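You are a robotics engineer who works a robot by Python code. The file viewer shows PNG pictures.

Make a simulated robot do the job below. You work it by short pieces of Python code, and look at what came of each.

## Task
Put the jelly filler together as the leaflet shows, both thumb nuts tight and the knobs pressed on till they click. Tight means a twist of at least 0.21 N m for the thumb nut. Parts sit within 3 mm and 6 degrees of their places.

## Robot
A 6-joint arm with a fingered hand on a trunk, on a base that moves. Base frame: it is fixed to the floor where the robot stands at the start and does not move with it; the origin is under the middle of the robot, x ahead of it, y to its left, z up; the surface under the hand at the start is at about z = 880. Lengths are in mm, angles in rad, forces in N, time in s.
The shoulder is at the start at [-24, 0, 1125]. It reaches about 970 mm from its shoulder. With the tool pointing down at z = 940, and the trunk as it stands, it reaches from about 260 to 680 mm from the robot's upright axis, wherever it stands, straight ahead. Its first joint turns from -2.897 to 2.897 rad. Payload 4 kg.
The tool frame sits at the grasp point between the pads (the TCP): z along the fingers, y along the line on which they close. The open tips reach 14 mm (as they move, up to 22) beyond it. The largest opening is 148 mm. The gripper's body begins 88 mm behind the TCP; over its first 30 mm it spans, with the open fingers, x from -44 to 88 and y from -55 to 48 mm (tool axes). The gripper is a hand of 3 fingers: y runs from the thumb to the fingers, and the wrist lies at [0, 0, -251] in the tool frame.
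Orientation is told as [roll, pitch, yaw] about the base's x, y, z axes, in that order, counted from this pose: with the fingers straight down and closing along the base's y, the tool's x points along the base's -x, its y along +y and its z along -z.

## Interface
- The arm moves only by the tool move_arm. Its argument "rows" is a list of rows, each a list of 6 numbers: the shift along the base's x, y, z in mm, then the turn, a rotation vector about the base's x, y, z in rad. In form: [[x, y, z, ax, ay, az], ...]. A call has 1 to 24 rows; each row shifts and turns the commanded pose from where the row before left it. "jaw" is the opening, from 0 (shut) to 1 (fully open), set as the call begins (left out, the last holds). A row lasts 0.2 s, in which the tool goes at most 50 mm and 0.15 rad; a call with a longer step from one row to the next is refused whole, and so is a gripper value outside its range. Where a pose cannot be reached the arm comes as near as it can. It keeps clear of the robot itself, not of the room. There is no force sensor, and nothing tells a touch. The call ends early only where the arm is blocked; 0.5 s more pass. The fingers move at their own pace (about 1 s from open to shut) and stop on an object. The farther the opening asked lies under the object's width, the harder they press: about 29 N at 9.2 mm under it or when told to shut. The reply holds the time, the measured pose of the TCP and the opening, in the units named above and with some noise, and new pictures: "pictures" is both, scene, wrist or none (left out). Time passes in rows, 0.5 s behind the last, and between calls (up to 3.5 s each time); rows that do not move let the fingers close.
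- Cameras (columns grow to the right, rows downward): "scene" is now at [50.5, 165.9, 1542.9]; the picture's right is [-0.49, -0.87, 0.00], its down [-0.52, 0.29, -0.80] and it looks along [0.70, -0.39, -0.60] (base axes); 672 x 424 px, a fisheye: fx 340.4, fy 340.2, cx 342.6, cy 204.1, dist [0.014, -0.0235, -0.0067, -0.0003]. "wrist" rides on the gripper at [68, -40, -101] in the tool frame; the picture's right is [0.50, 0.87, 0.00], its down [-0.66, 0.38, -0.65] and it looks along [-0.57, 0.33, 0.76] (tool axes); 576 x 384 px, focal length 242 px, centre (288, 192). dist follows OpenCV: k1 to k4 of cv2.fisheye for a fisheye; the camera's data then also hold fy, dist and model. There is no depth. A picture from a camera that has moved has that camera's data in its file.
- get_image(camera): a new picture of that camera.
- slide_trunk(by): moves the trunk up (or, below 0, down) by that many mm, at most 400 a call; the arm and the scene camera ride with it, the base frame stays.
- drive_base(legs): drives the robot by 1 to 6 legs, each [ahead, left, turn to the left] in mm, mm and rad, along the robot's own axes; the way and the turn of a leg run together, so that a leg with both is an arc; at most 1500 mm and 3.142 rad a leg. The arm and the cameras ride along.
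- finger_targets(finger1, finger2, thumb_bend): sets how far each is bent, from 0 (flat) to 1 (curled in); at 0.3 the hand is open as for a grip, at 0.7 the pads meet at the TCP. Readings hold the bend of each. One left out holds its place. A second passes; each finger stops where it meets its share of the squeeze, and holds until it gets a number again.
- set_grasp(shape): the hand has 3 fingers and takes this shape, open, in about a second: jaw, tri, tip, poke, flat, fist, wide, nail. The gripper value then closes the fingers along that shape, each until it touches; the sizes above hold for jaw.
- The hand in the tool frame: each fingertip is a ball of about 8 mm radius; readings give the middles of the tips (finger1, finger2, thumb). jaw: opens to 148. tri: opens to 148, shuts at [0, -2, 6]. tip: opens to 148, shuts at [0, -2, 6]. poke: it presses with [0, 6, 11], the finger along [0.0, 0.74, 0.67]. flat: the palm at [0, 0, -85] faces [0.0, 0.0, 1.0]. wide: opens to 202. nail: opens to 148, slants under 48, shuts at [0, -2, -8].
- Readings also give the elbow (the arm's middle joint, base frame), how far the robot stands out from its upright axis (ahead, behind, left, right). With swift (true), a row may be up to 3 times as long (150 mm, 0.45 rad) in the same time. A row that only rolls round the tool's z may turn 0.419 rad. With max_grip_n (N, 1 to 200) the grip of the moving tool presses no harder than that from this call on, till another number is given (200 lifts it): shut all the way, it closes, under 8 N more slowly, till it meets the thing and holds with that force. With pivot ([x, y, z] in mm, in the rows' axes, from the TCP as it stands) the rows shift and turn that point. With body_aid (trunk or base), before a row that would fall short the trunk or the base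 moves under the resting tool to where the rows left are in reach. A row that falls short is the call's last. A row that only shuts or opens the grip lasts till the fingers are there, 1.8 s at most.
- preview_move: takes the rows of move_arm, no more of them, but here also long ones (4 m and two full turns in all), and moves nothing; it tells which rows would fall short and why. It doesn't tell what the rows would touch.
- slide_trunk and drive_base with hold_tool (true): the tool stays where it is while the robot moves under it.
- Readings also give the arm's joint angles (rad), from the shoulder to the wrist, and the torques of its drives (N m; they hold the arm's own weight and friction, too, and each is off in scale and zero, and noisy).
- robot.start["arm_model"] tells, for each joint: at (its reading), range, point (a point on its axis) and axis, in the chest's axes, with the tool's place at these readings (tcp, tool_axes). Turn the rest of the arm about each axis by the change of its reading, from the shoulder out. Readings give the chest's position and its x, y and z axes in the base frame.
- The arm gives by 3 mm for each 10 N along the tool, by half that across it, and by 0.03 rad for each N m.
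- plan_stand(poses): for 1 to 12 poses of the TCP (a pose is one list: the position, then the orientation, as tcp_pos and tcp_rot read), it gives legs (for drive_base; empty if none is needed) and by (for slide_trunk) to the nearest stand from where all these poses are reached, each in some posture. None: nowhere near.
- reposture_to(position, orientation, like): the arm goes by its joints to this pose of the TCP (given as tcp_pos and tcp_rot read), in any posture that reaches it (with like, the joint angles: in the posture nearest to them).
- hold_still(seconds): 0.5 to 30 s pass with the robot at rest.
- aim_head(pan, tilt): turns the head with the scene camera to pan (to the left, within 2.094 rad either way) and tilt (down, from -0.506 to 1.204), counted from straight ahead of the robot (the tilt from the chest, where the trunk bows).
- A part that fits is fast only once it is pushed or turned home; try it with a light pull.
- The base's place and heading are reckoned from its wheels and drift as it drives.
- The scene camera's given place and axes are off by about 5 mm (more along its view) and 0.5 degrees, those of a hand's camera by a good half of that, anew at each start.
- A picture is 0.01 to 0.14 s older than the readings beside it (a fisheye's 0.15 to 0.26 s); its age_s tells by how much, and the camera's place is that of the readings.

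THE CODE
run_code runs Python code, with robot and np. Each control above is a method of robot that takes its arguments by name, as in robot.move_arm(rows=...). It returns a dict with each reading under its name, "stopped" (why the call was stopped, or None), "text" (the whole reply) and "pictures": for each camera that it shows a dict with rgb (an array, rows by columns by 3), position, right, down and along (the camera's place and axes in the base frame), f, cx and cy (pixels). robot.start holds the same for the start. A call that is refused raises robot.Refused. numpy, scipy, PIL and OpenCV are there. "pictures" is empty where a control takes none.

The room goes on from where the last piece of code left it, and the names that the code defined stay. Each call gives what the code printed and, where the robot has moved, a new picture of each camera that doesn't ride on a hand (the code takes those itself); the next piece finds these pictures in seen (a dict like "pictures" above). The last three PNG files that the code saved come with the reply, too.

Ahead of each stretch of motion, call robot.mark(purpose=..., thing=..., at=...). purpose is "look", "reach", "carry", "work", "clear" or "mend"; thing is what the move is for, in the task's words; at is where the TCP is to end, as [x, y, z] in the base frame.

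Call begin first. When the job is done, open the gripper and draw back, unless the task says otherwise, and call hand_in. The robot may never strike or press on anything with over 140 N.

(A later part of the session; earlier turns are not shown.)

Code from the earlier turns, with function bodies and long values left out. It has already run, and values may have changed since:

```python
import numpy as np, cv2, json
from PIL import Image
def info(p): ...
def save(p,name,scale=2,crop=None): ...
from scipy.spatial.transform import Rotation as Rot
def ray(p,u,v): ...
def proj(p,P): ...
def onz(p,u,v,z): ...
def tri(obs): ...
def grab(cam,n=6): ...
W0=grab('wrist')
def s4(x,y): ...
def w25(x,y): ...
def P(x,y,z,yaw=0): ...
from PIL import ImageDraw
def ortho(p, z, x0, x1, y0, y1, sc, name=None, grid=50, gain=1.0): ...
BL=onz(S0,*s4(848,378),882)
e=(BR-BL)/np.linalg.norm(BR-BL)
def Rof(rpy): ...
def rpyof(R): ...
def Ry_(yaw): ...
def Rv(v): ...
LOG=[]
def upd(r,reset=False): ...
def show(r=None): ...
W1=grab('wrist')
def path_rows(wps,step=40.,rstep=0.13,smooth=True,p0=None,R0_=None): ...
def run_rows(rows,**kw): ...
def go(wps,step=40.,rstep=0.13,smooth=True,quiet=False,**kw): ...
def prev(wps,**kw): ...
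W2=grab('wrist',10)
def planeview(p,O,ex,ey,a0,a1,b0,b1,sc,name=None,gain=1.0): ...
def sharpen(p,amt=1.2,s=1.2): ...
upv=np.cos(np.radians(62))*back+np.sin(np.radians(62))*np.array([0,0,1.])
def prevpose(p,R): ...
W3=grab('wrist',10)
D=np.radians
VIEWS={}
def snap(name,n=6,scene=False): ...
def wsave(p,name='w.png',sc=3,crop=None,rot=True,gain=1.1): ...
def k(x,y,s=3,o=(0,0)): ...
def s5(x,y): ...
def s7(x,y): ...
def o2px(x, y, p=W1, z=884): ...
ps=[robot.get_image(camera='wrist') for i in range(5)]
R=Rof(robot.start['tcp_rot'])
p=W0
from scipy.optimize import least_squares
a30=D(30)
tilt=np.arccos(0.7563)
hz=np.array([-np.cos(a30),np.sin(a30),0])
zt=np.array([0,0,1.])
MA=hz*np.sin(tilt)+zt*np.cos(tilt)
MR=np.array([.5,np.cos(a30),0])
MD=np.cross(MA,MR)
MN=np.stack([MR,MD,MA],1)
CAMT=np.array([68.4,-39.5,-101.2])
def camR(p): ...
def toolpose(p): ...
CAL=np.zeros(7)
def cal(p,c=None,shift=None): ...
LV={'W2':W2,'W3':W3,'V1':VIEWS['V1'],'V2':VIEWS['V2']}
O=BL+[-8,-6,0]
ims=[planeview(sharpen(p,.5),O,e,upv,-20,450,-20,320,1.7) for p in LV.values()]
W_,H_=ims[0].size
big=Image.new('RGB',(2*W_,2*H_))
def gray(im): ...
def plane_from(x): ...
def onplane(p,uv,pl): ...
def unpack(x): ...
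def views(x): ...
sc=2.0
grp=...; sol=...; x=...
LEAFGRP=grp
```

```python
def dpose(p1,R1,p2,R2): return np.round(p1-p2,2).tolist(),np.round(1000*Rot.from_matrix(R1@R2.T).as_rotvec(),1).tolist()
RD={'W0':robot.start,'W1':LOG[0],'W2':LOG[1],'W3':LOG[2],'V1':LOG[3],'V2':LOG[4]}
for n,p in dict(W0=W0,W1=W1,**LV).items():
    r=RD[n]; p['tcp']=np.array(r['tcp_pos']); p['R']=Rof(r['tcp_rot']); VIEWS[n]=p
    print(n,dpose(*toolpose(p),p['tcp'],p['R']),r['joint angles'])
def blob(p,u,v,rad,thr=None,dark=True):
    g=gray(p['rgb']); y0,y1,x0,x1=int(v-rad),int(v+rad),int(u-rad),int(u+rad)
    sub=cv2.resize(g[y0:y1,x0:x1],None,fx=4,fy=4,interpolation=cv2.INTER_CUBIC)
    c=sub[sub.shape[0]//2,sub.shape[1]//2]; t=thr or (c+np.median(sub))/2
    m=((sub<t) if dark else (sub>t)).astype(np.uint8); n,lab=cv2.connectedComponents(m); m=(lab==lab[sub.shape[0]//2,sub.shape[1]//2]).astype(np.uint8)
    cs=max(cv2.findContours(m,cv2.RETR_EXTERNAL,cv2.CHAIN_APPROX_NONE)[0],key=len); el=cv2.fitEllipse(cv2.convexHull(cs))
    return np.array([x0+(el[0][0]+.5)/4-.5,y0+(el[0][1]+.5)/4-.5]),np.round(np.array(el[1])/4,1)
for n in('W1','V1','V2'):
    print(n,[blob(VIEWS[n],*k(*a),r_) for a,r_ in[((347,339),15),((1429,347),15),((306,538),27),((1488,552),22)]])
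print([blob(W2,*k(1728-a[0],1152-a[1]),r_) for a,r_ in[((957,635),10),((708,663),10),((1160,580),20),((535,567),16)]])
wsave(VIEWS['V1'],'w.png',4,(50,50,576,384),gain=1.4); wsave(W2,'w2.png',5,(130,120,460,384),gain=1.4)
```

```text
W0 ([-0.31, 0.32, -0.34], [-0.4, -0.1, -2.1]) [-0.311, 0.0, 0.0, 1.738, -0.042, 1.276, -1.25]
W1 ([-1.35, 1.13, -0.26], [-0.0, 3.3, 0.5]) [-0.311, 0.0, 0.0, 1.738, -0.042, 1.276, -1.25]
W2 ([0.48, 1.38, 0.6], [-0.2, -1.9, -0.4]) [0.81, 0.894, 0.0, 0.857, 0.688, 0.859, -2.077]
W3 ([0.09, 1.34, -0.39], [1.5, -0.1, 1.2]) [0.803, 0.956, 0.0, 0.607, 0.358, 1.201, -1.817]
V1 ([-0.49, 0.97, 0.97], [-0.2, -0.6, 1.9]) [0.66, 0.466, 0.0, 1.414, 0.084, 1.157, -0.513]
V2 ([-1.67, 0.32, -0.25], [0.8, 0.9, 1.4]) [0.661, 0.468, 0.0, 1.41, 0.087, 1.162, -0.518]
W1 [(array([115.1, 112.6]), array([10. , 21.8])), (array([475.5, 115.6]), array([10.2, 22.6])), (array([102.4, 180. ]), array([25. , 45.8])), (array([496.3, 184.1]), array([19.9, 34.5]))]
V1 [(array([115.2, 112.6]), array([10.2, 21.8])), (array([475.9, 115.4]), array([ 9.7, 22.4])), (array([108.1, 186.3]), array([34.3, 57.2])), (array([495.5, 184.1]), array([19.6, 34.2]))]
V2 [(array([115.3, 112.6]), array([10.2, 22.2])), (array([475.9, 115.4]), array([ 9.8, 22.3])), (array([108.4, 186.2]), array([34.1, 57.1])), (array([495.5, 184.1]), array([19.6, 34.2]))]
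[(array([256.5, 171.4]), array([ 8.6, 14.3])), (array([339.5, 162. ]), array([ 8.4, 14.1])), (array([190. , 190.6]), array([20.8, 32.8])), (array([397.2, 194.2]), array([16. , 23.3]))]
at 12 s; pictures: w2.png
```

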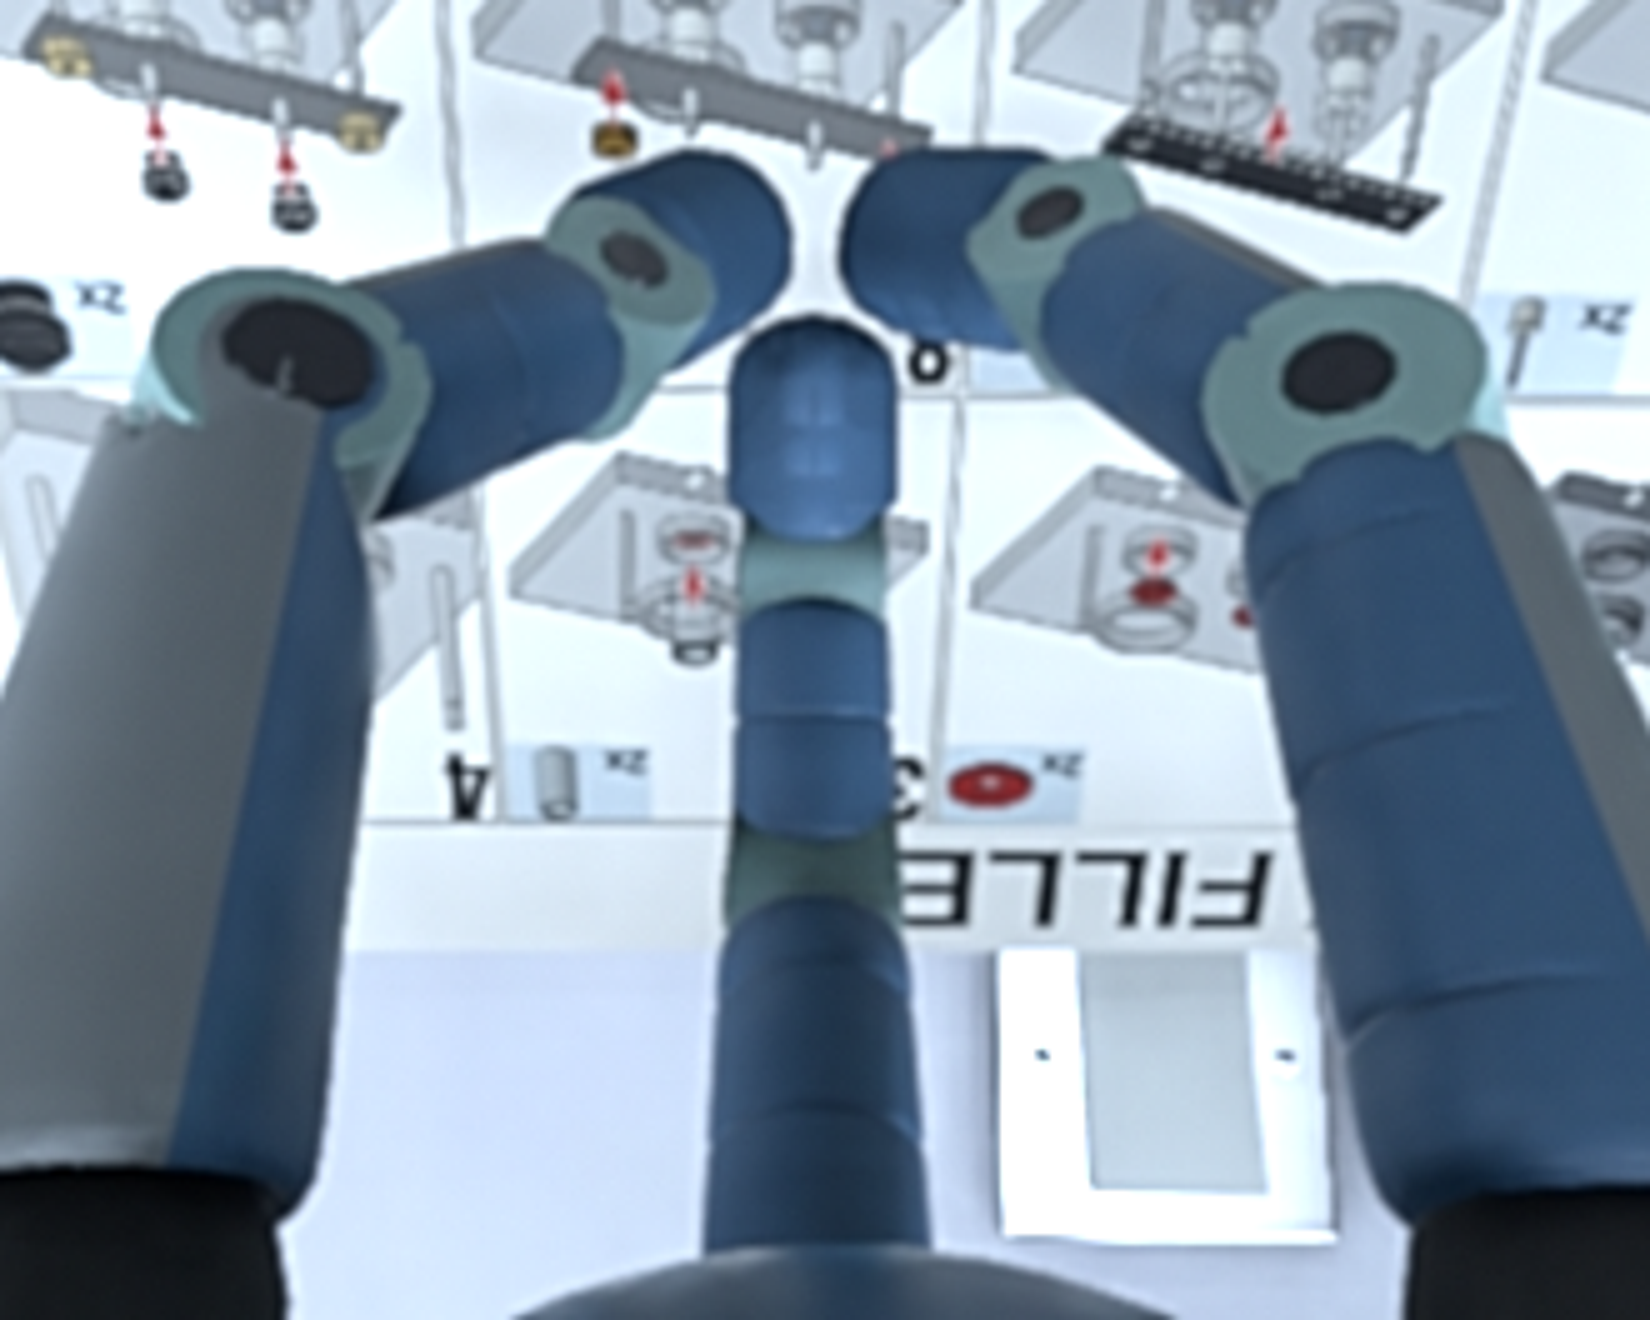

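```python
robot.mark(purpose='reach',thing='the first red valve seat',at=[645,168,1000])
go([([641,70,1045],None),([645,168,1000],None)],step=35,jaw=0.42)
p=snap('A1',scene=True); wsave(p)
```

```text
t 14.4 stop None pos [645.3, 167.9, 998.4] rot [-0.002, -0.002, -1.745] w 62.3 | cmd [645.0, 168.0, 1000.0] [0.001, 0.0, -1.744]
   q [0.195, 0.307, 0.0, 1.852, 0.03, 0.853, -0.04] tq [0.17, -15.01, -0.02, -6.18, -0.01, -0.02, -0.07] tips [[34.0, 18.3, 5.9], [-32.7, 18.6, 5.9], [0.0, -38.6, 6.7]]
at 14 s; pictures: scene, w.png
```

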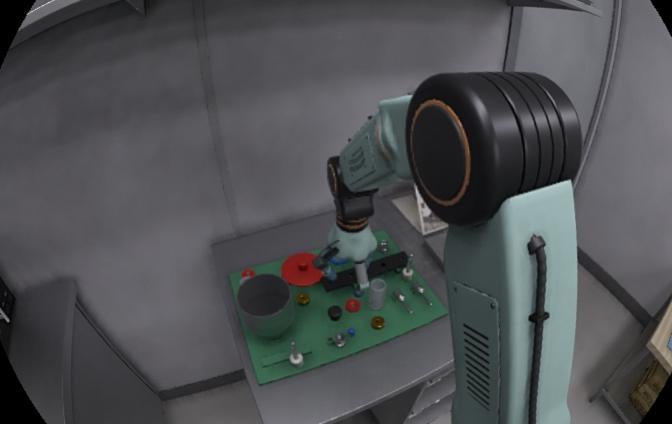

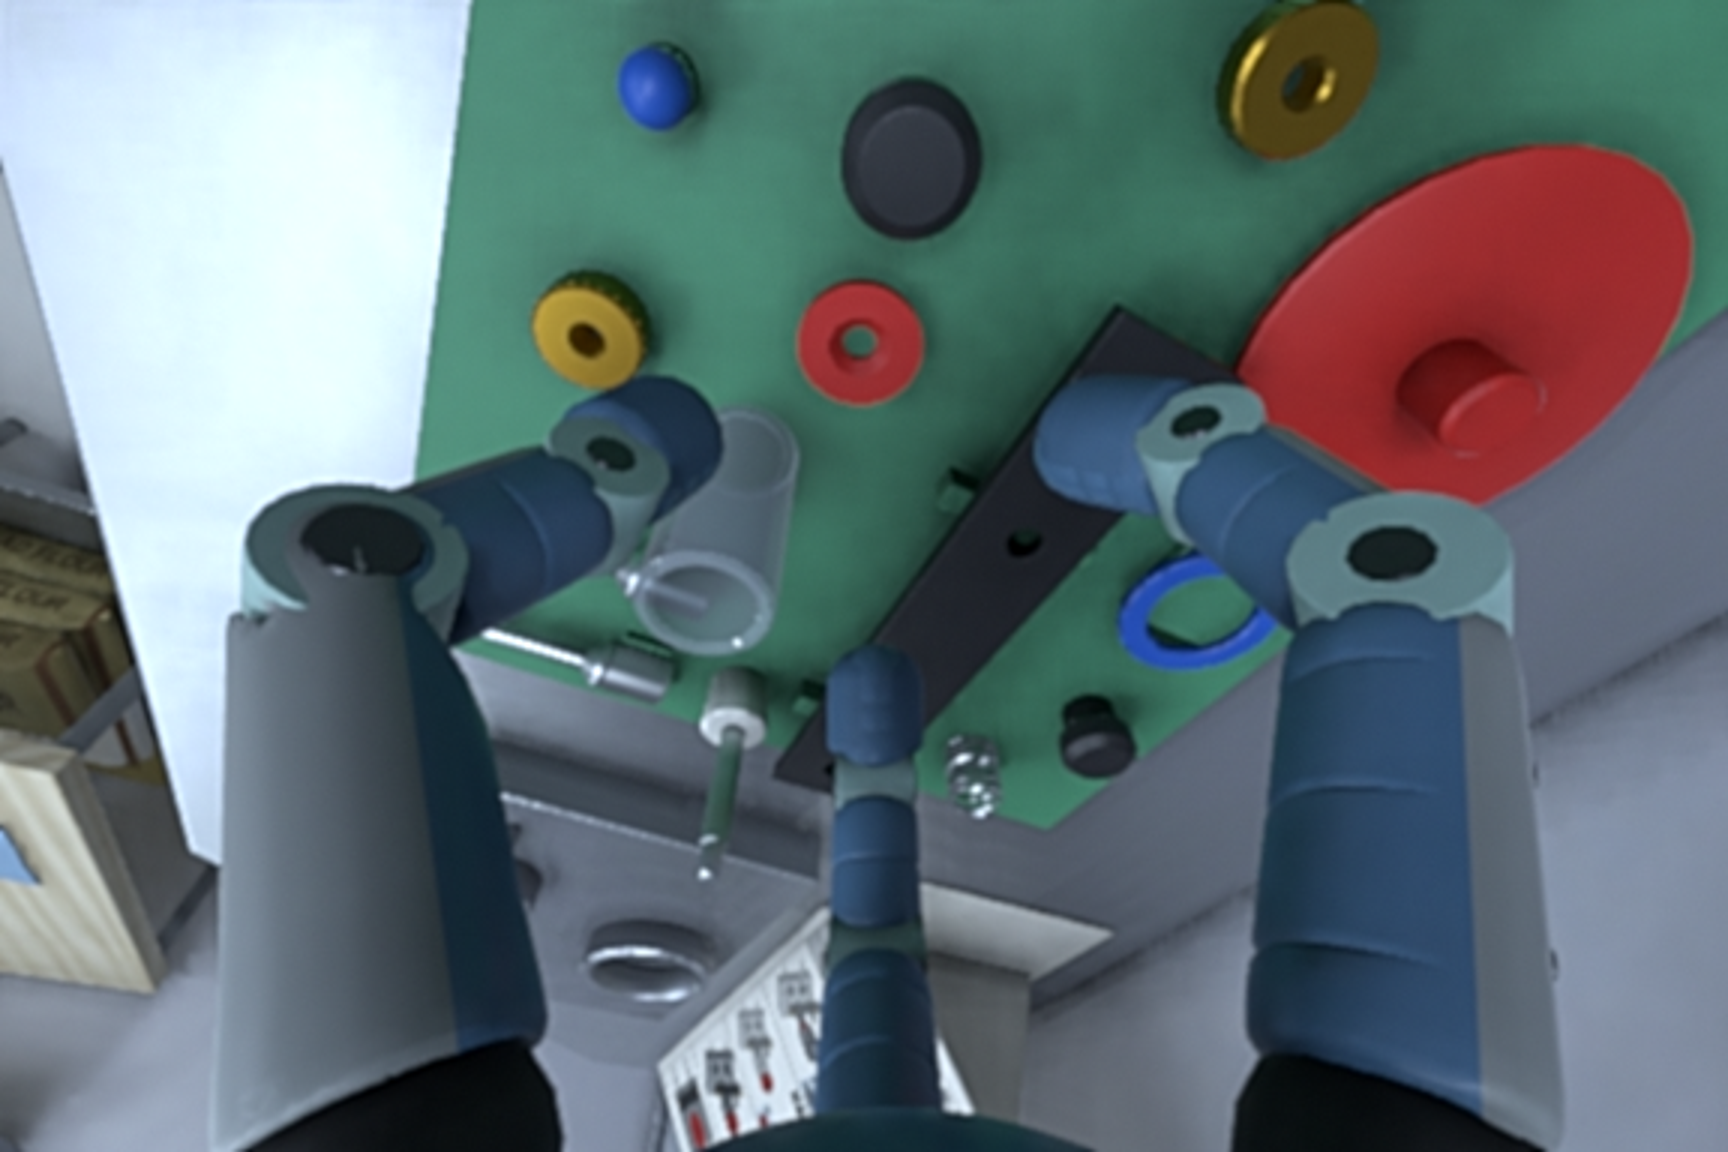

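```python
for n in('W0',): VIEWS[n]['stand']=0
for n in('W1','W2','W3','V1'): VIEWS[n]['stand']=1
STAND=2
for n in('V2','A1'): VIEWS[n]['stand']=2
def fuse(p):
    pc,Rc=toolpose(p); rv=Rot.from_matrix(p['R']@Rc.T).as_rotvec()
    p['P']=(pc+p['tcp'])/2; p['RR']=Rv(rv/2)@Rc; return p
for n in('W0','W1','W2','W3','V1','V2','A1'): fuse(VIEWS[n])
_snap=snap
def snap(name,n=6,scene=False):
    p=_snap(name,n,scene); p['stand']=STAND; fuse(p); return cam(name)
PAR={'mount':np.array([-3.3,0,0,0,0,0,0.]),'st0':np.zeros(3),'st1':np.zeros(3),'st2':np.zeros(3),'plane':np.array([12.,-20,-30])}
PRI={'mount':(np.zeros(7),np.array([3,3,3,5,5,5,2.])),'st0':(np.zeros(3),np.array([8,8,8.])),'st1':(np.zeros(3),np.array([5,5,5.])),'st2':(np.zeros(3),np.ones(3)*1e-3),'plane':(np.zeros(3),np.ones(3)*100)}
def toolof(n,P_=None):
    P_=P_ or PAR; p=VIEWS[n]; d=P_.get('v_'+n,np.zeros(6)); s=P_['st%d'%p['stand']]
    pos=p['P']+d[:3]; R=Rv(d[3:]/1000)@p['RR']
    Rz=Rv([0,0,s[2]/1000]); c0=np.array([600,0,900.]); return Rz@(pos-c0)+c0+[s[0],s[1],0],Rz@R
def cam(n,P_=None):
    P_=P_ or PAR; p=VIEWS[n]; c=P_['mount']; pos,R=toolof(n,P_); M=R@MN; M2=M@Rv(c[3:6]/1000)
    return dict(rgb=p['rgb'],position=pos+R@CAMT+M@c[:3],right=M2[:,0],down=M2[:,1],along=M2[:,2],f=242.5*(1+c[6]/1000),cx=288.,cy=192.,name=n,T=pos,R=R)
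def toolcam(P_=None,rgb=None):
    P_=P_ or PAR; c=P_['mount']; M2=MN@Rv(c[3:6]/1000)
    return dict(rgb=rgb,position=CAMT+MN@c[:3],right=M2[:,0],down=M2[:,1],along=M2[:,2],f=242.5*(1+c[6]/1000),cx=288.,cy=192.)
def onzs(p,uv,z):
    uv=np.atleast_2d(uv); d=((uv[:,0:1]-p['cx'])/p['f'])*p['right']+((uv[:,1:2]-p['cy'])/p['f'])*p['down']+p['along']
    t=(z-p['position'][2])/d[:,2]; return p['position']+t[:,None]*d,t
CH={'red':lambda a:a[...,0]-a[...,1],'gray':lambda a:a.mean(-1),'dark':lambda a:-a.mean(-1),'notgreen':lambda a:(a[...,0]+a[...,2])/2-a[...,1],'green':lambda a:a[...,1]-(a[...,0]+a[...,2])/2,
    'yellow':lambda a:a[...,0]-a[...,2],'blue':lambda a:a[...,2]-a[...,1],'R':lambda a:a[...,0],'-R':lambda a:-a[...,0],'-red':lambda a:a[...,1]-a[...,0],'-yellow':lambda a:a[...,2]-a[...,0],'-G':lambda a:-a[...,1],'G':lambda a:a[...,1]}
def circfit(xy,r=None,c0=None):
    c0=xy.mean(0) if c0 is None else c0
    if r is None:
        s=least_squares(lambda x:np.hypot(*(xy-x[:2]).T)-x[2],np.r_[c0,np.hypot(*(xy-c0).T).mean()],loss='soft_l1',f_scale=.3).x; return s
    s=least_squares(lambda x:np.hypot(*(xy-x).T)-r,c0,loss='soft_l1',f_scale=.3).x; return np.r_[s,r]
def findcirc(p,c,r,ch='gray',srch=4.,arc=None,absg=False,dr=1.5,fixr=False,tol=0.5):
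    """edge where channel ch falls outward. arc: list of (a0,a1) in degrees in the frame of p."""
    img=CH[ch](np.asarray(p['rgb'],np.float32)).astype(np.float32)
    ang=np.arange(0,360,5.)
    if arc is not None: ang=np.concatenate([np.arange(a,b,5.) for a,b in arc])
    u=np.stack([np.cos(D(ang)),np.sin(D(ang))],1); z=c[2]
    def samp(xy):
        uv=proj(p,np.concatenate([xy,np.full(xy.shape[:-1]+(1,),z)],-1)).astype(np.float32); sh=uv.shape[:-1]; uv=uv.reshape(-1,sh[-1],2)
        v=cv2.remap(img,uv[...,0],uv[...,1],cv2.INTER_CUBIC,borderMode=cv2.BORDER_REPLICATE); return v.reshape(sh)
    h=max(.4,np.linalg.norm(np.array(c)-p['position'])/p['f']*.7)
    def grad(cc,rr):
        g=samp(cc+(rr-h)*u)-samp(cc+(rr+h)*u); return np.abs(g) if absg else g
    best=(-1e9,); o=np.arange(-srch,srch+.01,.5); CC=np.array(c[:2])+np.stack(np.meshgrid(o,o),-1).reshape(-1,1,2)
    for rr in ([r] if fixr else np.arange(r-dr,r+dr+.01,.5)):
        g=grad(CC,rr); s=(np.sign(g)*np.sqrt(abs(g))).mean(1); i=s.argmax()
        if s[i]>best[0]: best=(s[i],CC[i,0],rr)
    cc,rr=best[1],best[2]
    for it in range(2):
        t=np.arange(-1.5,1.51,.05)*max(1,h/.8); g=grad(cc,(rr+t)[:,None,None]); g=cv2.GaussianBlur(g,(1,0),0,sigmaY=3); i=g.argmax(0); gm=g.max(0)
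        ok=(i>0)&(i<len(t)-1)&(gm>0.3*np.median(gm)); xy=cc+(rr+t[i])[:,None]*u
        s=circfit(xy[ok],r if fixr else None,cc); er=np.hypot(*(xy-s[:2]).T)-s[2]; ok&=abs(er)<tol*max(1,h/.6)
        s=circfit(xy[ok],r if fixr else None,s[:2]); cc,rr=s[:2],s[2]
    uv=proj(p,np.c_[xy[ok],np.full(ok.sum(),z)])
    return dict(c=np.r_[cc,z],r=rr,uv=uv,frac=ok.mean(),rms=np.std(er[ok]),p=p)
TILES=[]
def tile(f,label='',half=None,px=380):
    p=f['p']; c=f['c']; half=half or f['r']*1.5+4; sc=px/2/half
    im=ortho(p,c[2],c[0]-half,c[0]+half,c[1]-half,c[1]+half,sc,grid=0,gain=1.25); d=ImageDraw.Draw(im)
    for q in onzs(p,f['uv'],c[2])[0]:
        X,Y=(c[1]+half-q[1])*sc,(c[0]+half-q[0])*sc; d.ellipse([X-1,Y-1,X+1,Y+1],fill=(255,255,0))
    d.text((3,3),'%s %s c %.1f %.1f z%.1f r %.2f f%.2f e%.2f'%(p.get('name',''),label,*c,f['r'],f['frac'],f['rms']),fill=(255,255,255)); TILES.append(im.resize((px,px)))
def tiles(name='t.png',cols=4):
    px=TILES[0].width; rows=(len(TILES)+cols-1)//cols; big=Image.new('RGB',(px*min(cols,len(TILES)),px*rows))
    for i,im in enumerate(TILES): big.paste(im,((i%cols)*px,(i//cols)*px))
    big.save(name); TILES.clear()
OBS={}
def addc(view,feat,c=None,r=None,ch='gray',w=1.,show_=True,**kw):
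    if c is None: c=PAR[feat][:3]
    if r is None: r=PAR[feat][3]
    f=findcirc(cam(view),c,r,ch,**kw)
    if feat not in PAR: PAR[feat]=np.r_[f['c'],f['r']]; PRI[feat]=(PAR[feat].copy(),np.array([50,50,30,20.]))
    OBS[(view,feat)]=('c',f['uv'],w)
    if show_: tile(f,feat)
    return f
def addp(view,feat,uv,z=None,w=1.):
    if feat not in PAR: PAR[feat]=onz(cam(view),*uv,z); PRI[feat]=(PAR[feat].copy(),np.array([50,50,30.]))
    OBS[(view,feat)]=('p',np.array(uv,float),w)
ortho(cam('A1'),884,500,900,-80,330,3,'o1.png',gain=1.2); ortho(cam('V2'),900,470,880,-360,60,3,'o2.png',gain=1.2); ortho(cam('V1'),900,470,800,-360,-60,4,'o3.png',gain=1.2)
```

```text
at 14 s; pictures: o1.png, o2.png, o3.png
```

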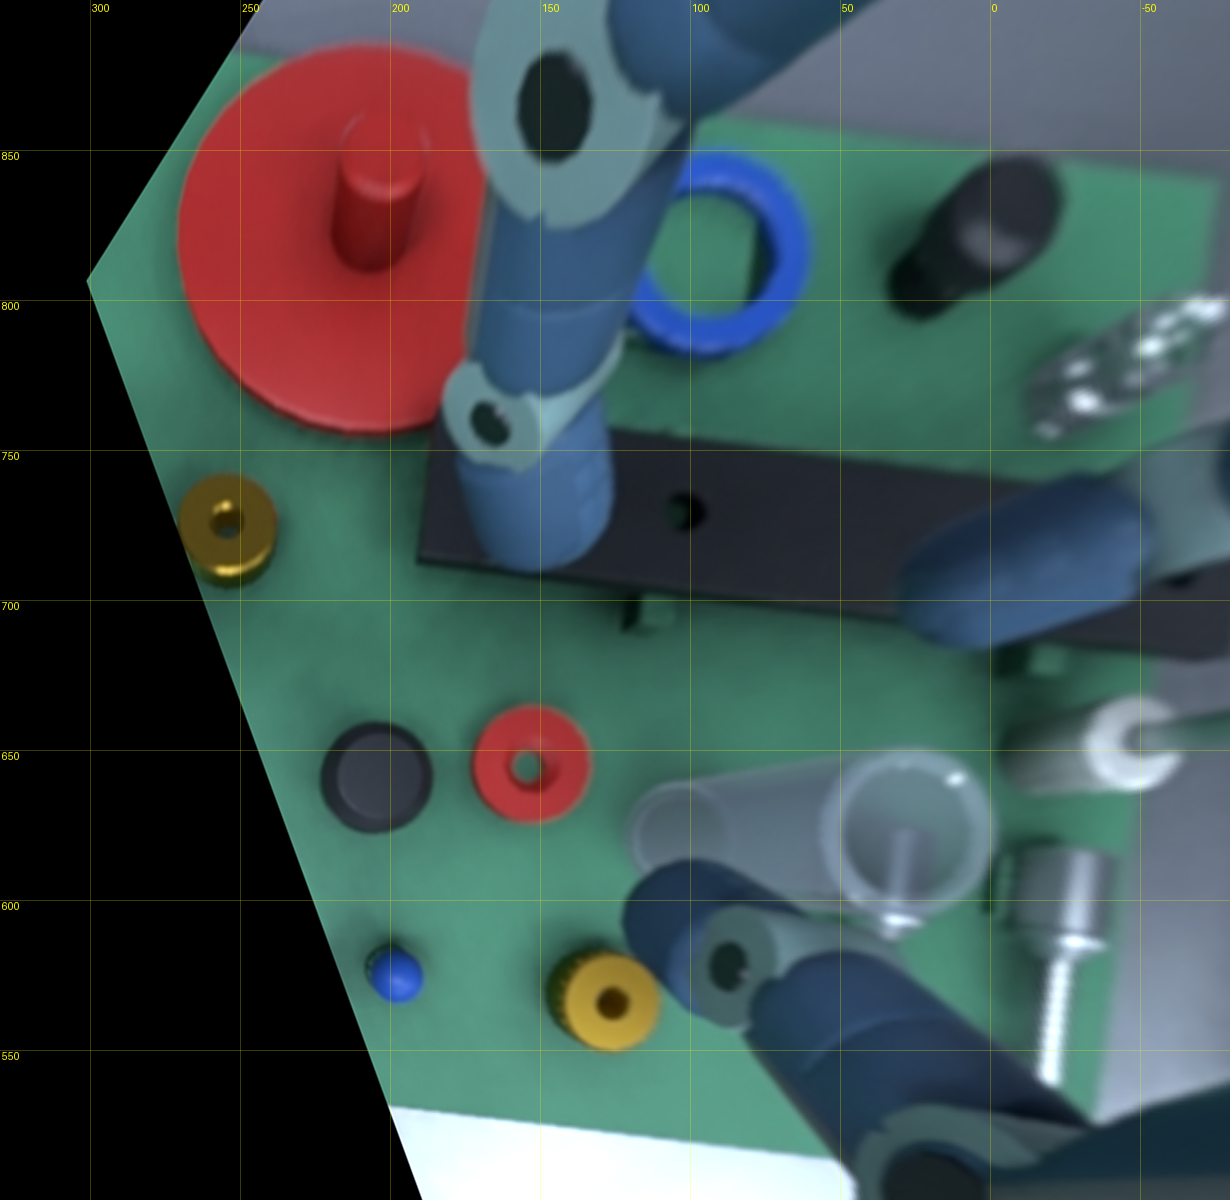

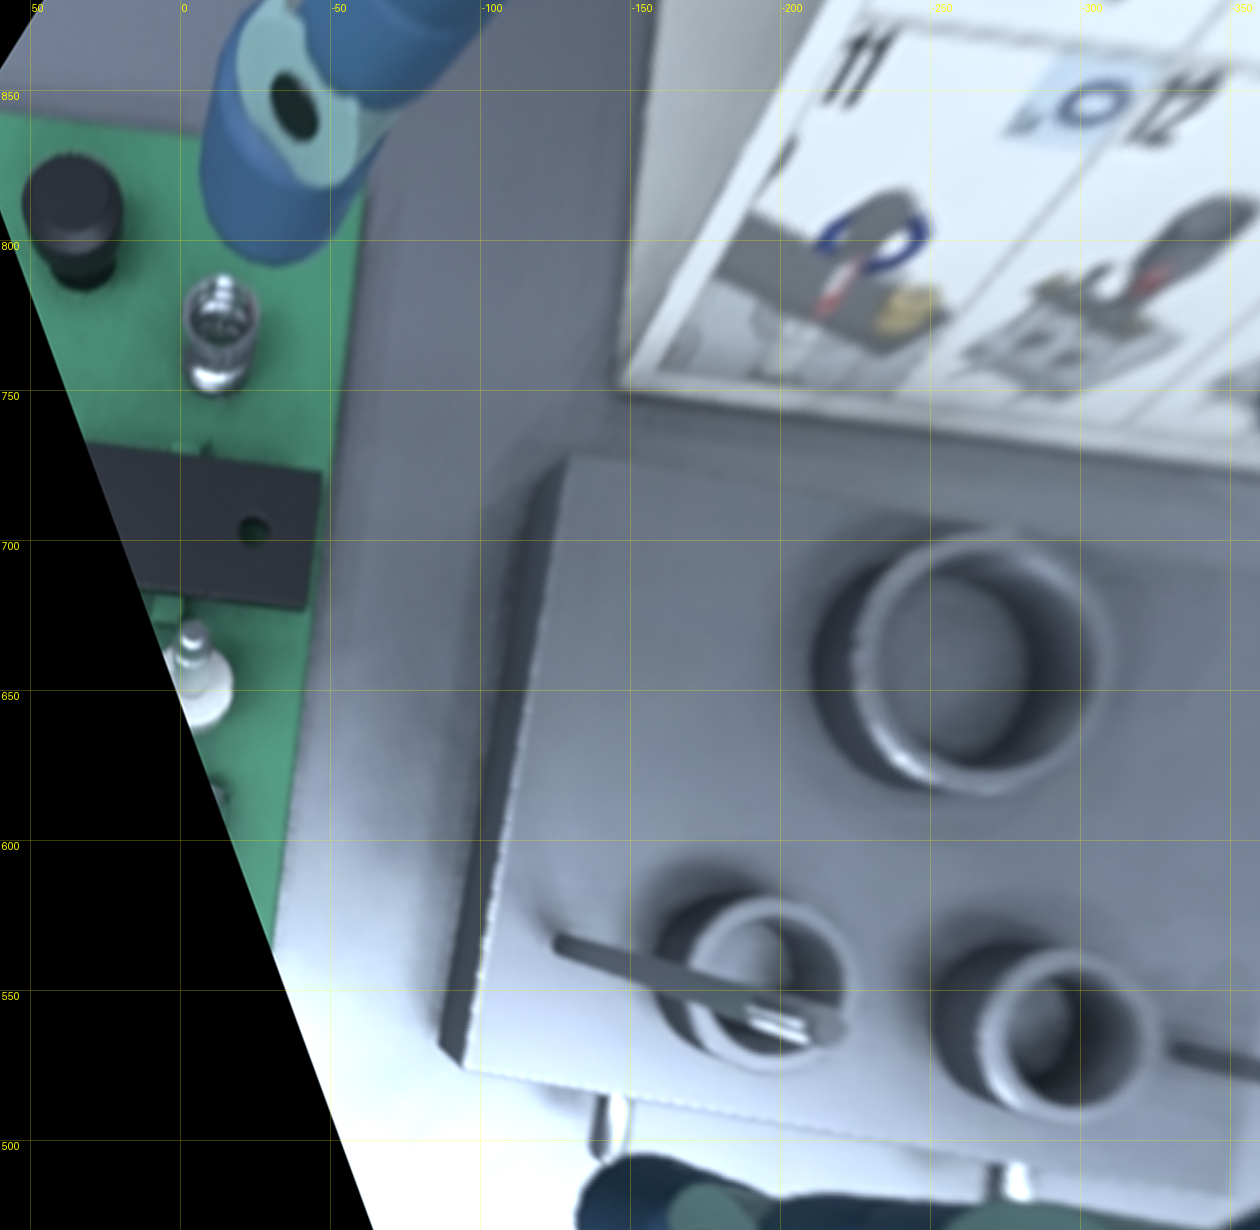

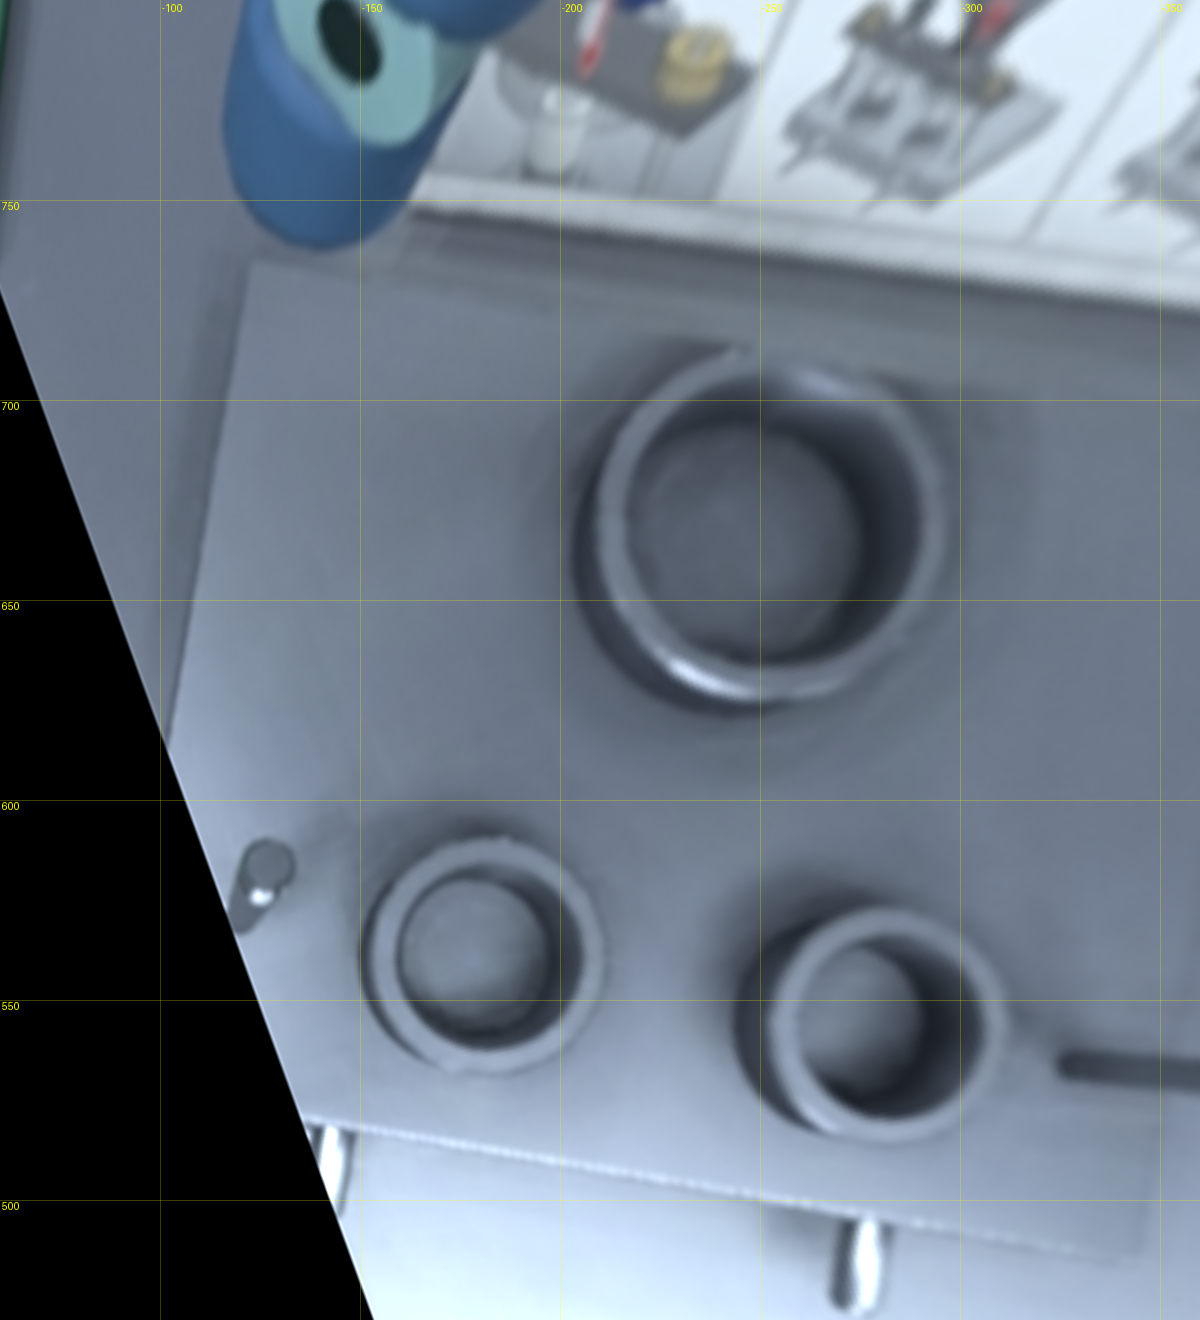

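```python
def adda(view,feat,xy,r,zapp,zg,ch,**kw):
    p=cam(view); s=(p['position'][2]-zg)/(p['position'][2]-zapp); c=p['position']+s*(np.r_[xy,zapp]-p['position'])
    return addc(view,feat,c,r*s,ch,**kw)
adda('A1','seat1',(645,152.5),19.7,884,887,'red'); adda('W1','seat1',(646,166),19.5,884,887,'red',srch=6); adda('W0','seat1',(657,171),19.3,884,887,'red',srch=6,w=.5)
adda('A1','nut1',(566,126),16.3,884,896,'yellow'); adda('A1','nut2',(725.5,254),16.3,884,896,'red',arc=[(-110,110)],w=.5)
adda('W1','nut1',(575.5,143),15.7,884,896,'red',srch=6,arc=[(-110,110)],w=.5)
adda('A1','lid',(822,206),65,884,892,'red',arc=[(-25,190)]); adda('W1','lid',(813,219),61,884,892,'red',srch=6,arc=[(-140,140)]); adda('W0','lid',(826,225),61,884,892,'red',srch=6,arc=[(-140,140)],w=.5)
adda('A1','bar1',(621.5,27),29,884,965,'notgreen',arc=[(-170,30)]); adda('W1','bar1',(658,90),22,884,965,'gray',srch=6); adda('W0','bar1',(703,128),22,884,965,'gray',srch=6,w=.5)
adda('V1','sL',(561.5,-181.5),23,900,920,'dark'); adda('V1','sR',(544,-282),23.2,900,920,'dark'); adda('V1','sH',(668,-252.5),37,900,920,'dark'); adda('V1','pL',(583.5,-127),6.7,900,1010,'dark',dr=.5,srch=2)
adda('V2','sL',(552.5,-197),23,900,920,'dark',arc=[(-105,70)]); adda('V2','sR',(535.5,-296),23,900,920,'dark'); adda('V2','sH',(659,-267),37,900,920,'dark')
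adda('V2','bh4',(703,-24.5),5.2,900,900,'notgreen',absg=True,dr=.5,srch=2)
tiles(cols=5)
```

```text
at 14 s; pictures: t.png
```

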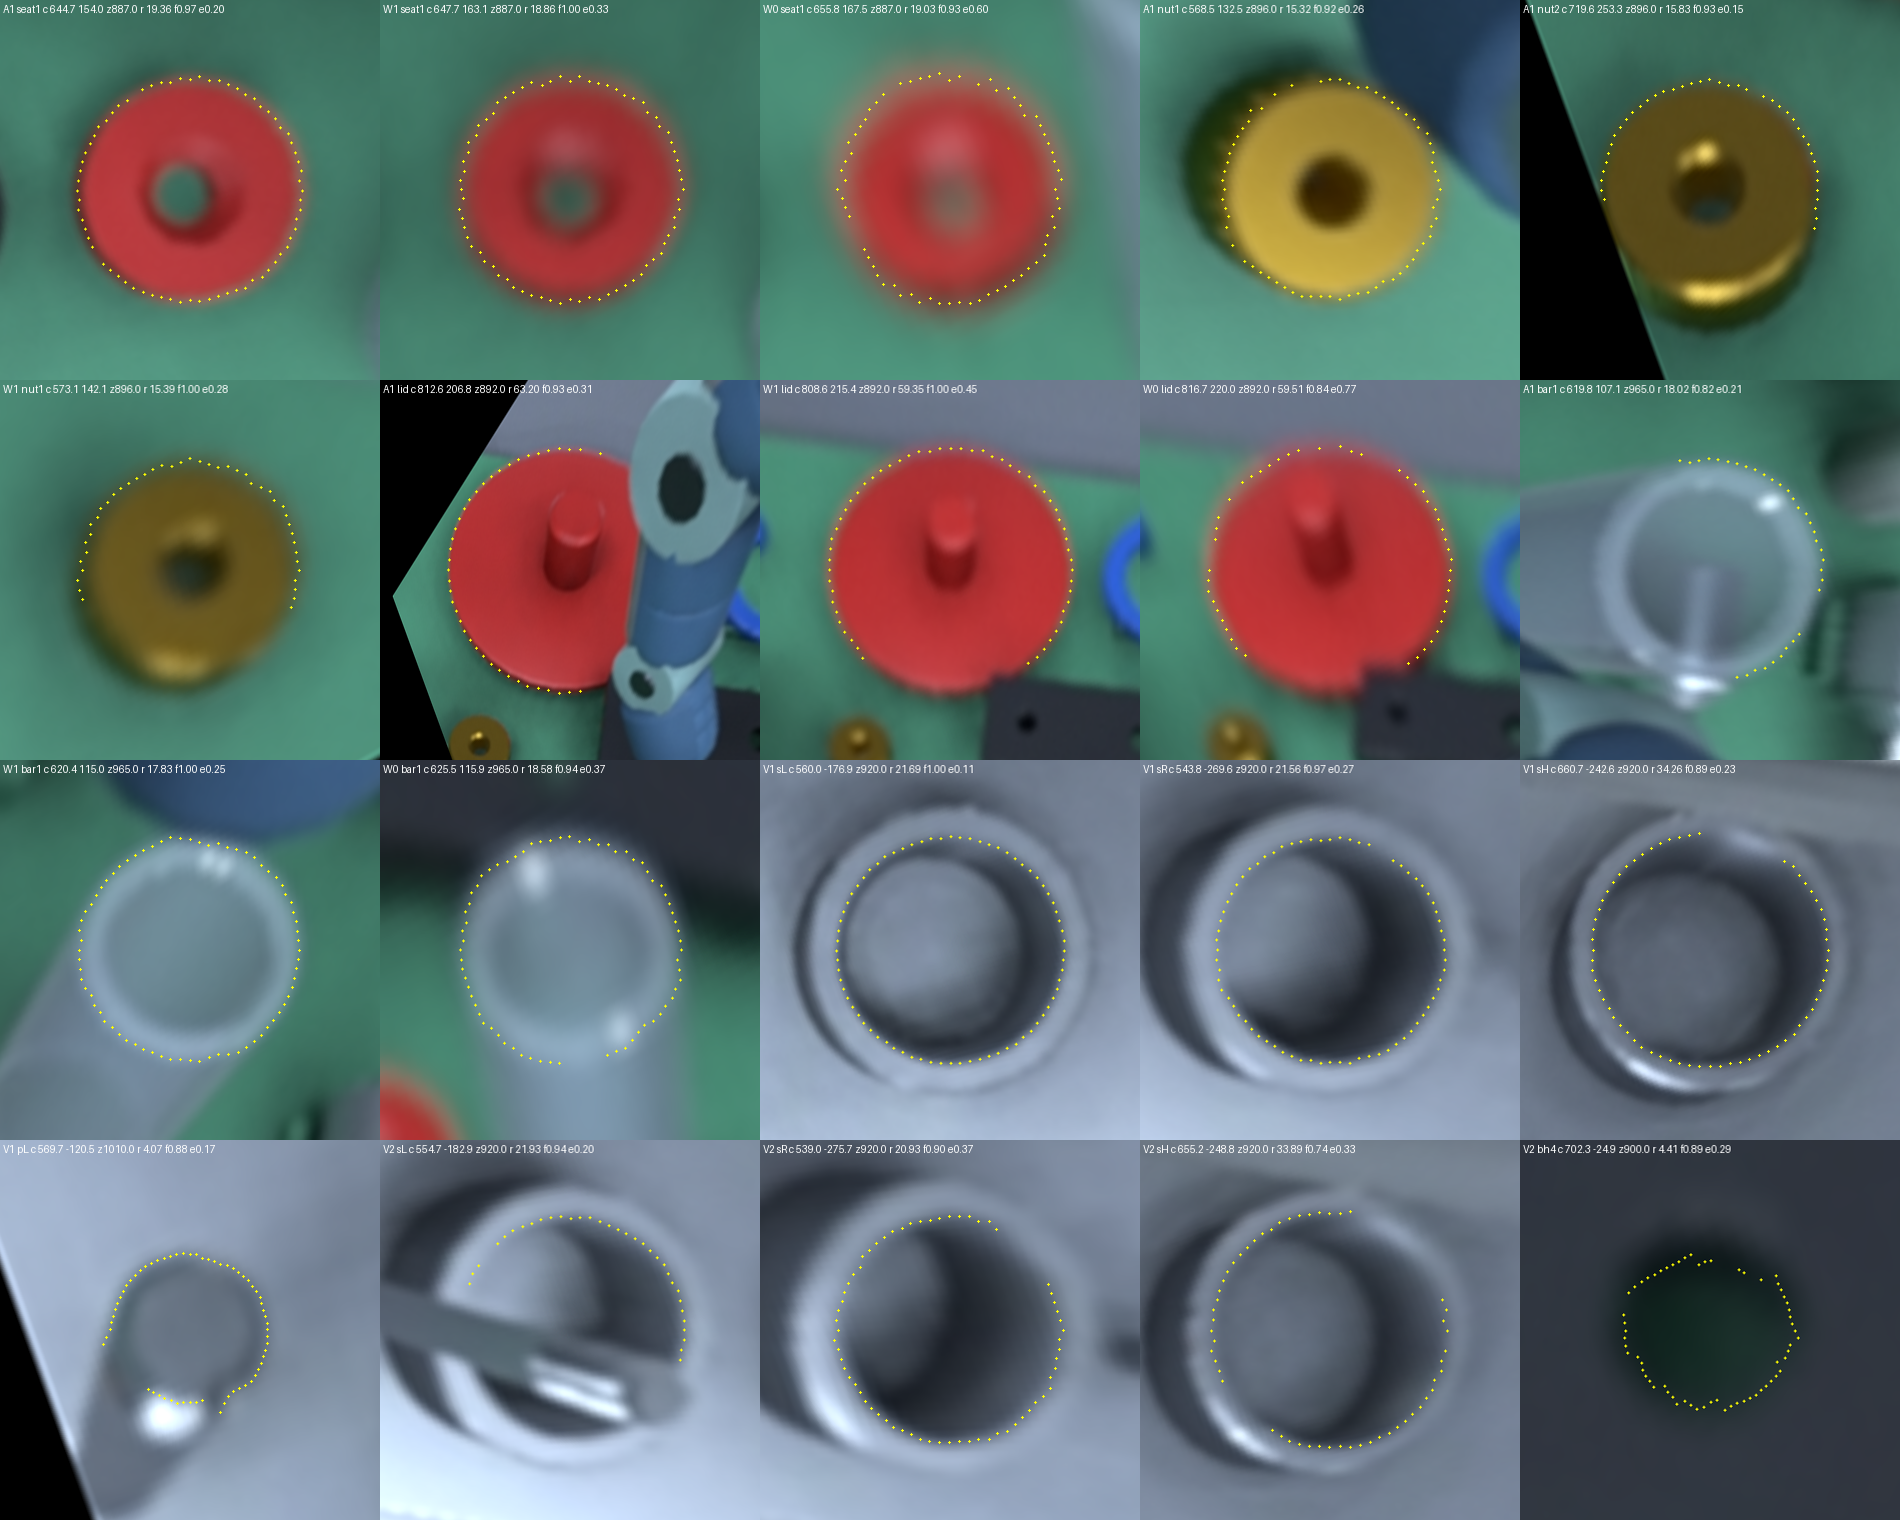

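```python
def opx(p,z,x1,y1,sc,X,Y): return proj(p,[x1-(Y+.5)/sc,y1-(X+.5)/sc,z])
oW0=lambda X,Y:opx(W0,884,1000,520,2,X,Y); oW1=lambda X,Y:opx(W1,884,930,480,2.6,X,Y)
cA1,cV1,cV2=cam('A1'),cam('V1'),cam('V2')
oA1=lambda X,Y:opx(cA1,884,900,330,3,X,Y); oV2=lambda X,Y:opx(cV2,900,880,60,3,X,Y); oV1=lambda X,Y:opx(cV1,900,800,-60,4,X,Y)
del OBS[('V2','bh4')],PAR['bh4'],PRI['bh4']
for f,z,l in [('bh1',900,[('W0',oW0(655,492)),('W1',oW1(778,502))]),('bh2',900,[('W0',oW0(775,507)),('W1',oW1(928,524)),('A1',oA1(685,511))]),
  ('bh4',900,[('W0',oW0(1083,547)),('W1',oW1(1329,570)),('V2',oV2(254,531))]),('matBR',884,[('W1',oW1(1396,254)),('A1',oA1(1218,180))]),
  ('matFL',884,[('W0',oW0(150,862)),('W1',oW1(100,960))]),('brFL',900,[('W0',oW0(616,541)),('W1',oW1(720,564)),('A1',oA1(417,559))]),('brBR',900,[('W1',oW1(1386,520)),('V2',oV2(322,472))]),
  ('ball1',892,[('W0',oW0(601,807)),('W1',oW1(701,904)),('A1',oA1(397,975))]),
  ('plBL',900,[('V1',oV1(251,260)),('V2',oV2(571,456))]),('pLtop',1010,[('V1',oV1(268,865)),('V2',oV2(828,1028))]),('pRbot',900,[('V1',oV1(1072,1064)),('V2',oV2(1180,1048))]),('plFR',900,[('V1',oV1(1140,1262)),('V2',oV2(1238,1200))]),
  ('pist2top',985,[('W1',oW1(1410,597)),('V2',oV2(194,632)),('A1',k(705,876))])]:
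    for v,uv in l: addp(v,f,uv,z,w=.6)
EXTRA=[]
def leafres(P_):
    pl=plane_from(P_['plane']); vs={n:cam(n,P_) for n in LV}
    return np.concatenate([(proj(vs[B],onplane(vs[A],m[::4,:2],pl))-m[::4,2:]).ravel()/0.5 for (A,B),m in LEAFGRP.items()])
EXTRA.append((['plane','mount','st1','st2']+['v_'+n for n in LV],leafres))
def fingres(P_):
    t=toolcam(P_); out=[]
    # points on the hand's mirror plane: (horizontal toward far finger, z, observed u)
    for h,z,u in [(11.7,5.7,292.2),(82,6,290.5),(38.5,6,291.2),(-5.85,5.7,293.0)]:
        out.append((proj(t,hz*h+zt*z)[0]-u)/0.8)
    return np.array(out)
EXTRA.append((['mount'],fingres))
def obsres(key,P_):
    v,f=key; ty,uv,w=OBS[key]; p=cam(v,P_); x=P_[f]
    if ty=='p': return (proj(p,x[:3])-uv)*w/0.6
    st=max(1,len(uv)//14); q,t=onzs(p,uv[::st],x[2]); return (np.hypot(*(q[:,:2]-x[:2]).T)-x[3])*p['f']/t*w/0.8
def solve(free=None,verbose=True):
    for v,f in OBS:
        if 'v_'+v not in PAR: PAR['v_'+v]=np.zeros(6); PRI['v_'+v]=(np.zeros(6),np.array([.45,.45,.45,1.1,1.1,1.1]))
    for v in LV:
        if 'v_'+v not in PAR: PAR['v_'+v]=np.zeros(6); PRI['v_'+v]=(np.zeros(6),np.array([.45,.45,.45,1.1,1.1,1.1]))
    names=list(PAR) if free is None else free; off={}; n=0
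    for k_ in names: off[k_]=n; n+=len(PAR[k_])
    blocks=[([f,'mount','v_'+v,'st%d'%VIEWS[v]['stand']],(lambda P_,key=(v,f):obsres(key,P_))) for v,f in OBS]+EXTRA
    for it in range(6):
        H=np.zeros((n,n)); g=np.zeros(n); cost=0
        for deps,fn in blocks:
            deps=[d for d in deps if d in off]
            if not deps: continue
            r0=fn(PAR); wgt=1/np.sqrt(1+(r0/1.5)**2); idx=[];J=[]
            for d in deps:
                for i in range(len(PAR[d])):
                    old=PAR[d][i]; PAR[d][i]=old+.01; J.append((fn(PAR)-r0)/.01); PAR[d][i]=old; idx.append(off[d]+i)
            J=np.array(J).T; H[np.ix_(idx,idx)]+=J.T@(J*wgt[:,None]); g[idx]+=J.T@(r0*wgt); cost+=(r0**2*wgt).sum()
        for d in names:
            m,s=PRI[d]; i=np.arange(len(m))+off[d]; H[i,i]+=1/s**2; g[i]+=(PAR[d]-m)/s**2
        dx=-np.linalg.solve(H,g)
        for d in names: PAR[d]=PAR[d]+dx[off[d]:off[d]+len(PAR[d])]
        if abs(dx).max()<.03: break
    sg=np.sqrt(np.diag(np.linalg.inv(H))); global SIG; SIG={d:sg[off[d]:off[d]+len(PAR[d])] for d in names}
    if verbose:
        print('cost',round(cost,1),'worst',sorted([(round(float(np.sqrt(np.mean(obsres(k_,PAR)**2))),1),k_) for k_ in OBS])[::-1][:4])
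def pp(*names):
    for d in names or PAR: print('%-9s'%d,np.round(PAR[d],2).tolist(),'+-',np.round(SIG.get(d,np.zeros(1)),1).tolist())
for k_ in PAR: PAR[k_]=np.array(PAR[k_],float)
solve(); pp()
```

```text
cost 62.1 worst [(0.9, ('A1', 'pist2top')), (0.8, ('W1', 'pist2top')), (0.7, ('V2', 'pist2top')), (0.5, ('W1', 'brFL'))]
mount     [-2.28, -3.59, -0.19, -2.76, -1.83, -8.89, -0.37] +- [0.4, 1.3, 1.0, 1.5, 2.0, 1.5, 1.9]
st0       [-4.1, -3.89, 1.12] +- [1.7, 1.5, 5.5]
st1       [-1.01, -2.11, -0.8] +- [0.7, 0.8, 1.9]
st2       [0.0, 0.0, 0.0] +- [0.0, 0.0, 0.0]
plane     [9.63, -18.55, -33.77] +- [1.6, 2.7, 2.5]
seat1     [642.36, 160.74, 895.82, 18.43] +- [0.6, 0.8, 2.1, 0.2]
nut1      [570.19, 139.81, 904.6, 14.6] +- [0.7, 1.1, 2.3, 0.2]
nut2      [716.87, 255.8, 895.52, 15.59] +- [14.4, 1.8, 28.5, 2.2]
lid       [797.53, 212.79, 903.21, 58.23] +- [2.2, 0.8, 2.7, 0.6]
bar1      [619.52, 111.42, 964.87, 17.94] +- [0.5, 0.9, 1.7, 0.2]
sL        [556.97, -173.85, 929.5, 20.68] +- [0.7, 1.3, 2.2, 0.2]
sR        [542.05, -261.93, 930.66, 20.33] +- [0.7, 1.8, 2.3, 0.2]
sH        [652.96, -235.57, 929.87, 32.54] +- [0.8, 1.3, 2.0, 0.3]
pL        [567.08, -119.86, 1010.52, 4.03] +- [3.7, 2.2, 29.9, 0.8]
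bh1       [719.09, 177.36, 911.96] +- [5.0, 1.5, 6.0]
bh2       [713.96, 122.49, 909.78] +- [1.9, 1.6, 3.1]
bh4       [696.72, -21.48, 910.74] +- [1.5, 1.2, 2.7]
matBR     [832.02, -61.23, 889.8] +- [4.1, 4.1, 4.3]
matFL     [559.64, 431.12, 887.41] +- [3.1, 5.1, 7.7]
brFL      [702.57, 198.34, 903.4] +- [2.1, 1.1, 4.0]
brBR      [716.12, -43.13, 909.25] +- [1.9, 1.5, 3.4]
ball1     [577.73, 203.77, 903.3] +- [0.8, 0.9, 2.7]
plBL      [720.73, -121.34, 912.46] +- [2.1, 1.2, 3.5]
pLtop     [566.3, -119.48, 1017.25] +- [0.7, 1.1, 2.2]
pRbot     [532.85, -321.11, 908.24] +- [1.5, 5.9, 6.1]
plFR      [486.41, -333.12, 913.83] +- [2.3, 6.5, 6.2]
pist2top  [647.75, -2.15, 976.99] +- [0.8, 0.9, 1.7]
v_A1      [-0.06, 0.06, -0.29, -0.0, 0.23, -0.12] +- [0.4, 0.4, 0.4, 1.1, 1.1, 1.1]
v_W1      [0.25, -0.12, 0.34, -0.46, -0.42, 0.32] +- [0.4, 0.4, 0.4, 1.1, 1.0, 1.1]
v_W0      [-0.01, -0.01, -0.04, 0.02, -0.02, -0.0] +- [0.4, 0.4, 0.4, 1.1, 1.1, 1.1]
v_V1      [-0.24, 0.14, -0.11, -0.26, 0.04, 0.47] +- [0.4, 0.4, 0.4, 1.0, 1.0, 0.9]
v_V2      [0.09, -0.03, -0.15, 0.03, -0.02, 0.02] +- [0.4, 0.4, 0.4, 1.0, 1.0, 1.1]
v_W2      [0.1, 0.31, -0.07, 0.1, 0.15, 0.63] +- [0.4, 0.3, 0.3, 0.9, 1.0, 0.9]
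v_W3      [-0.13, -0.34, 0.27, 0.45, -0.11, -0.84] +- [0.3, 0.3, 0.3, 0.9, 1.0, 0.9]
at 14 s; pictures: none, as the robot has not moved
```

```python
robot.mark(purpose='reach',thing='the first red valve seat',at=[642.5,160.5,925])
r=upd(robot.set_grasp(shape='nail')); show()
go([([644,164,995],None,2.5),([642.5,160.5,985],None,6),([642.5,160.5,925],None,20)],jaw=48/148,smooth=False)
p=snap('A2',scene=True); wsave(p)
```

```text
t 15.3 stop None pos [645.4, 167.6, 998.7] rot [0.0, 0.0, -1.743] w 140.3 | cmd [645.0, 168.0, 1000.0] [0.001, 0.0, -1.744]
   q [0.197, 0.307, 0.0, 1.852, 0.033, 0.853, -0.044] tq [0.01, -14.54, -0.31, -6.37, -0.08, -0.08, -0.09] tips [[69.9, 40.4, 5.5], [-69.3, 40.2, 5.8], [0.1, -81.3, 7.2]]
t 17.4 stop None pos [642.7, 161.6, 924.1] rot [-0.001, 0.0, -1.743] w 48.8 | cmd [642.5, 160.5, 925.0] [0.001, 0.0, -1.744]
   q [0.208, 0.433, 0.0, 1.904, 0.044, 0.675, -0.066] tq [0.96, -15.74, -0.16, -5.38, -0.02, -0.18, -0.07] tips [[24.4, 14.8, -8.2], [-25.3, 13.8, -8.8], [0.4, -33.2, -2.2]]
at 17 s; pictures: scene, w.png
```

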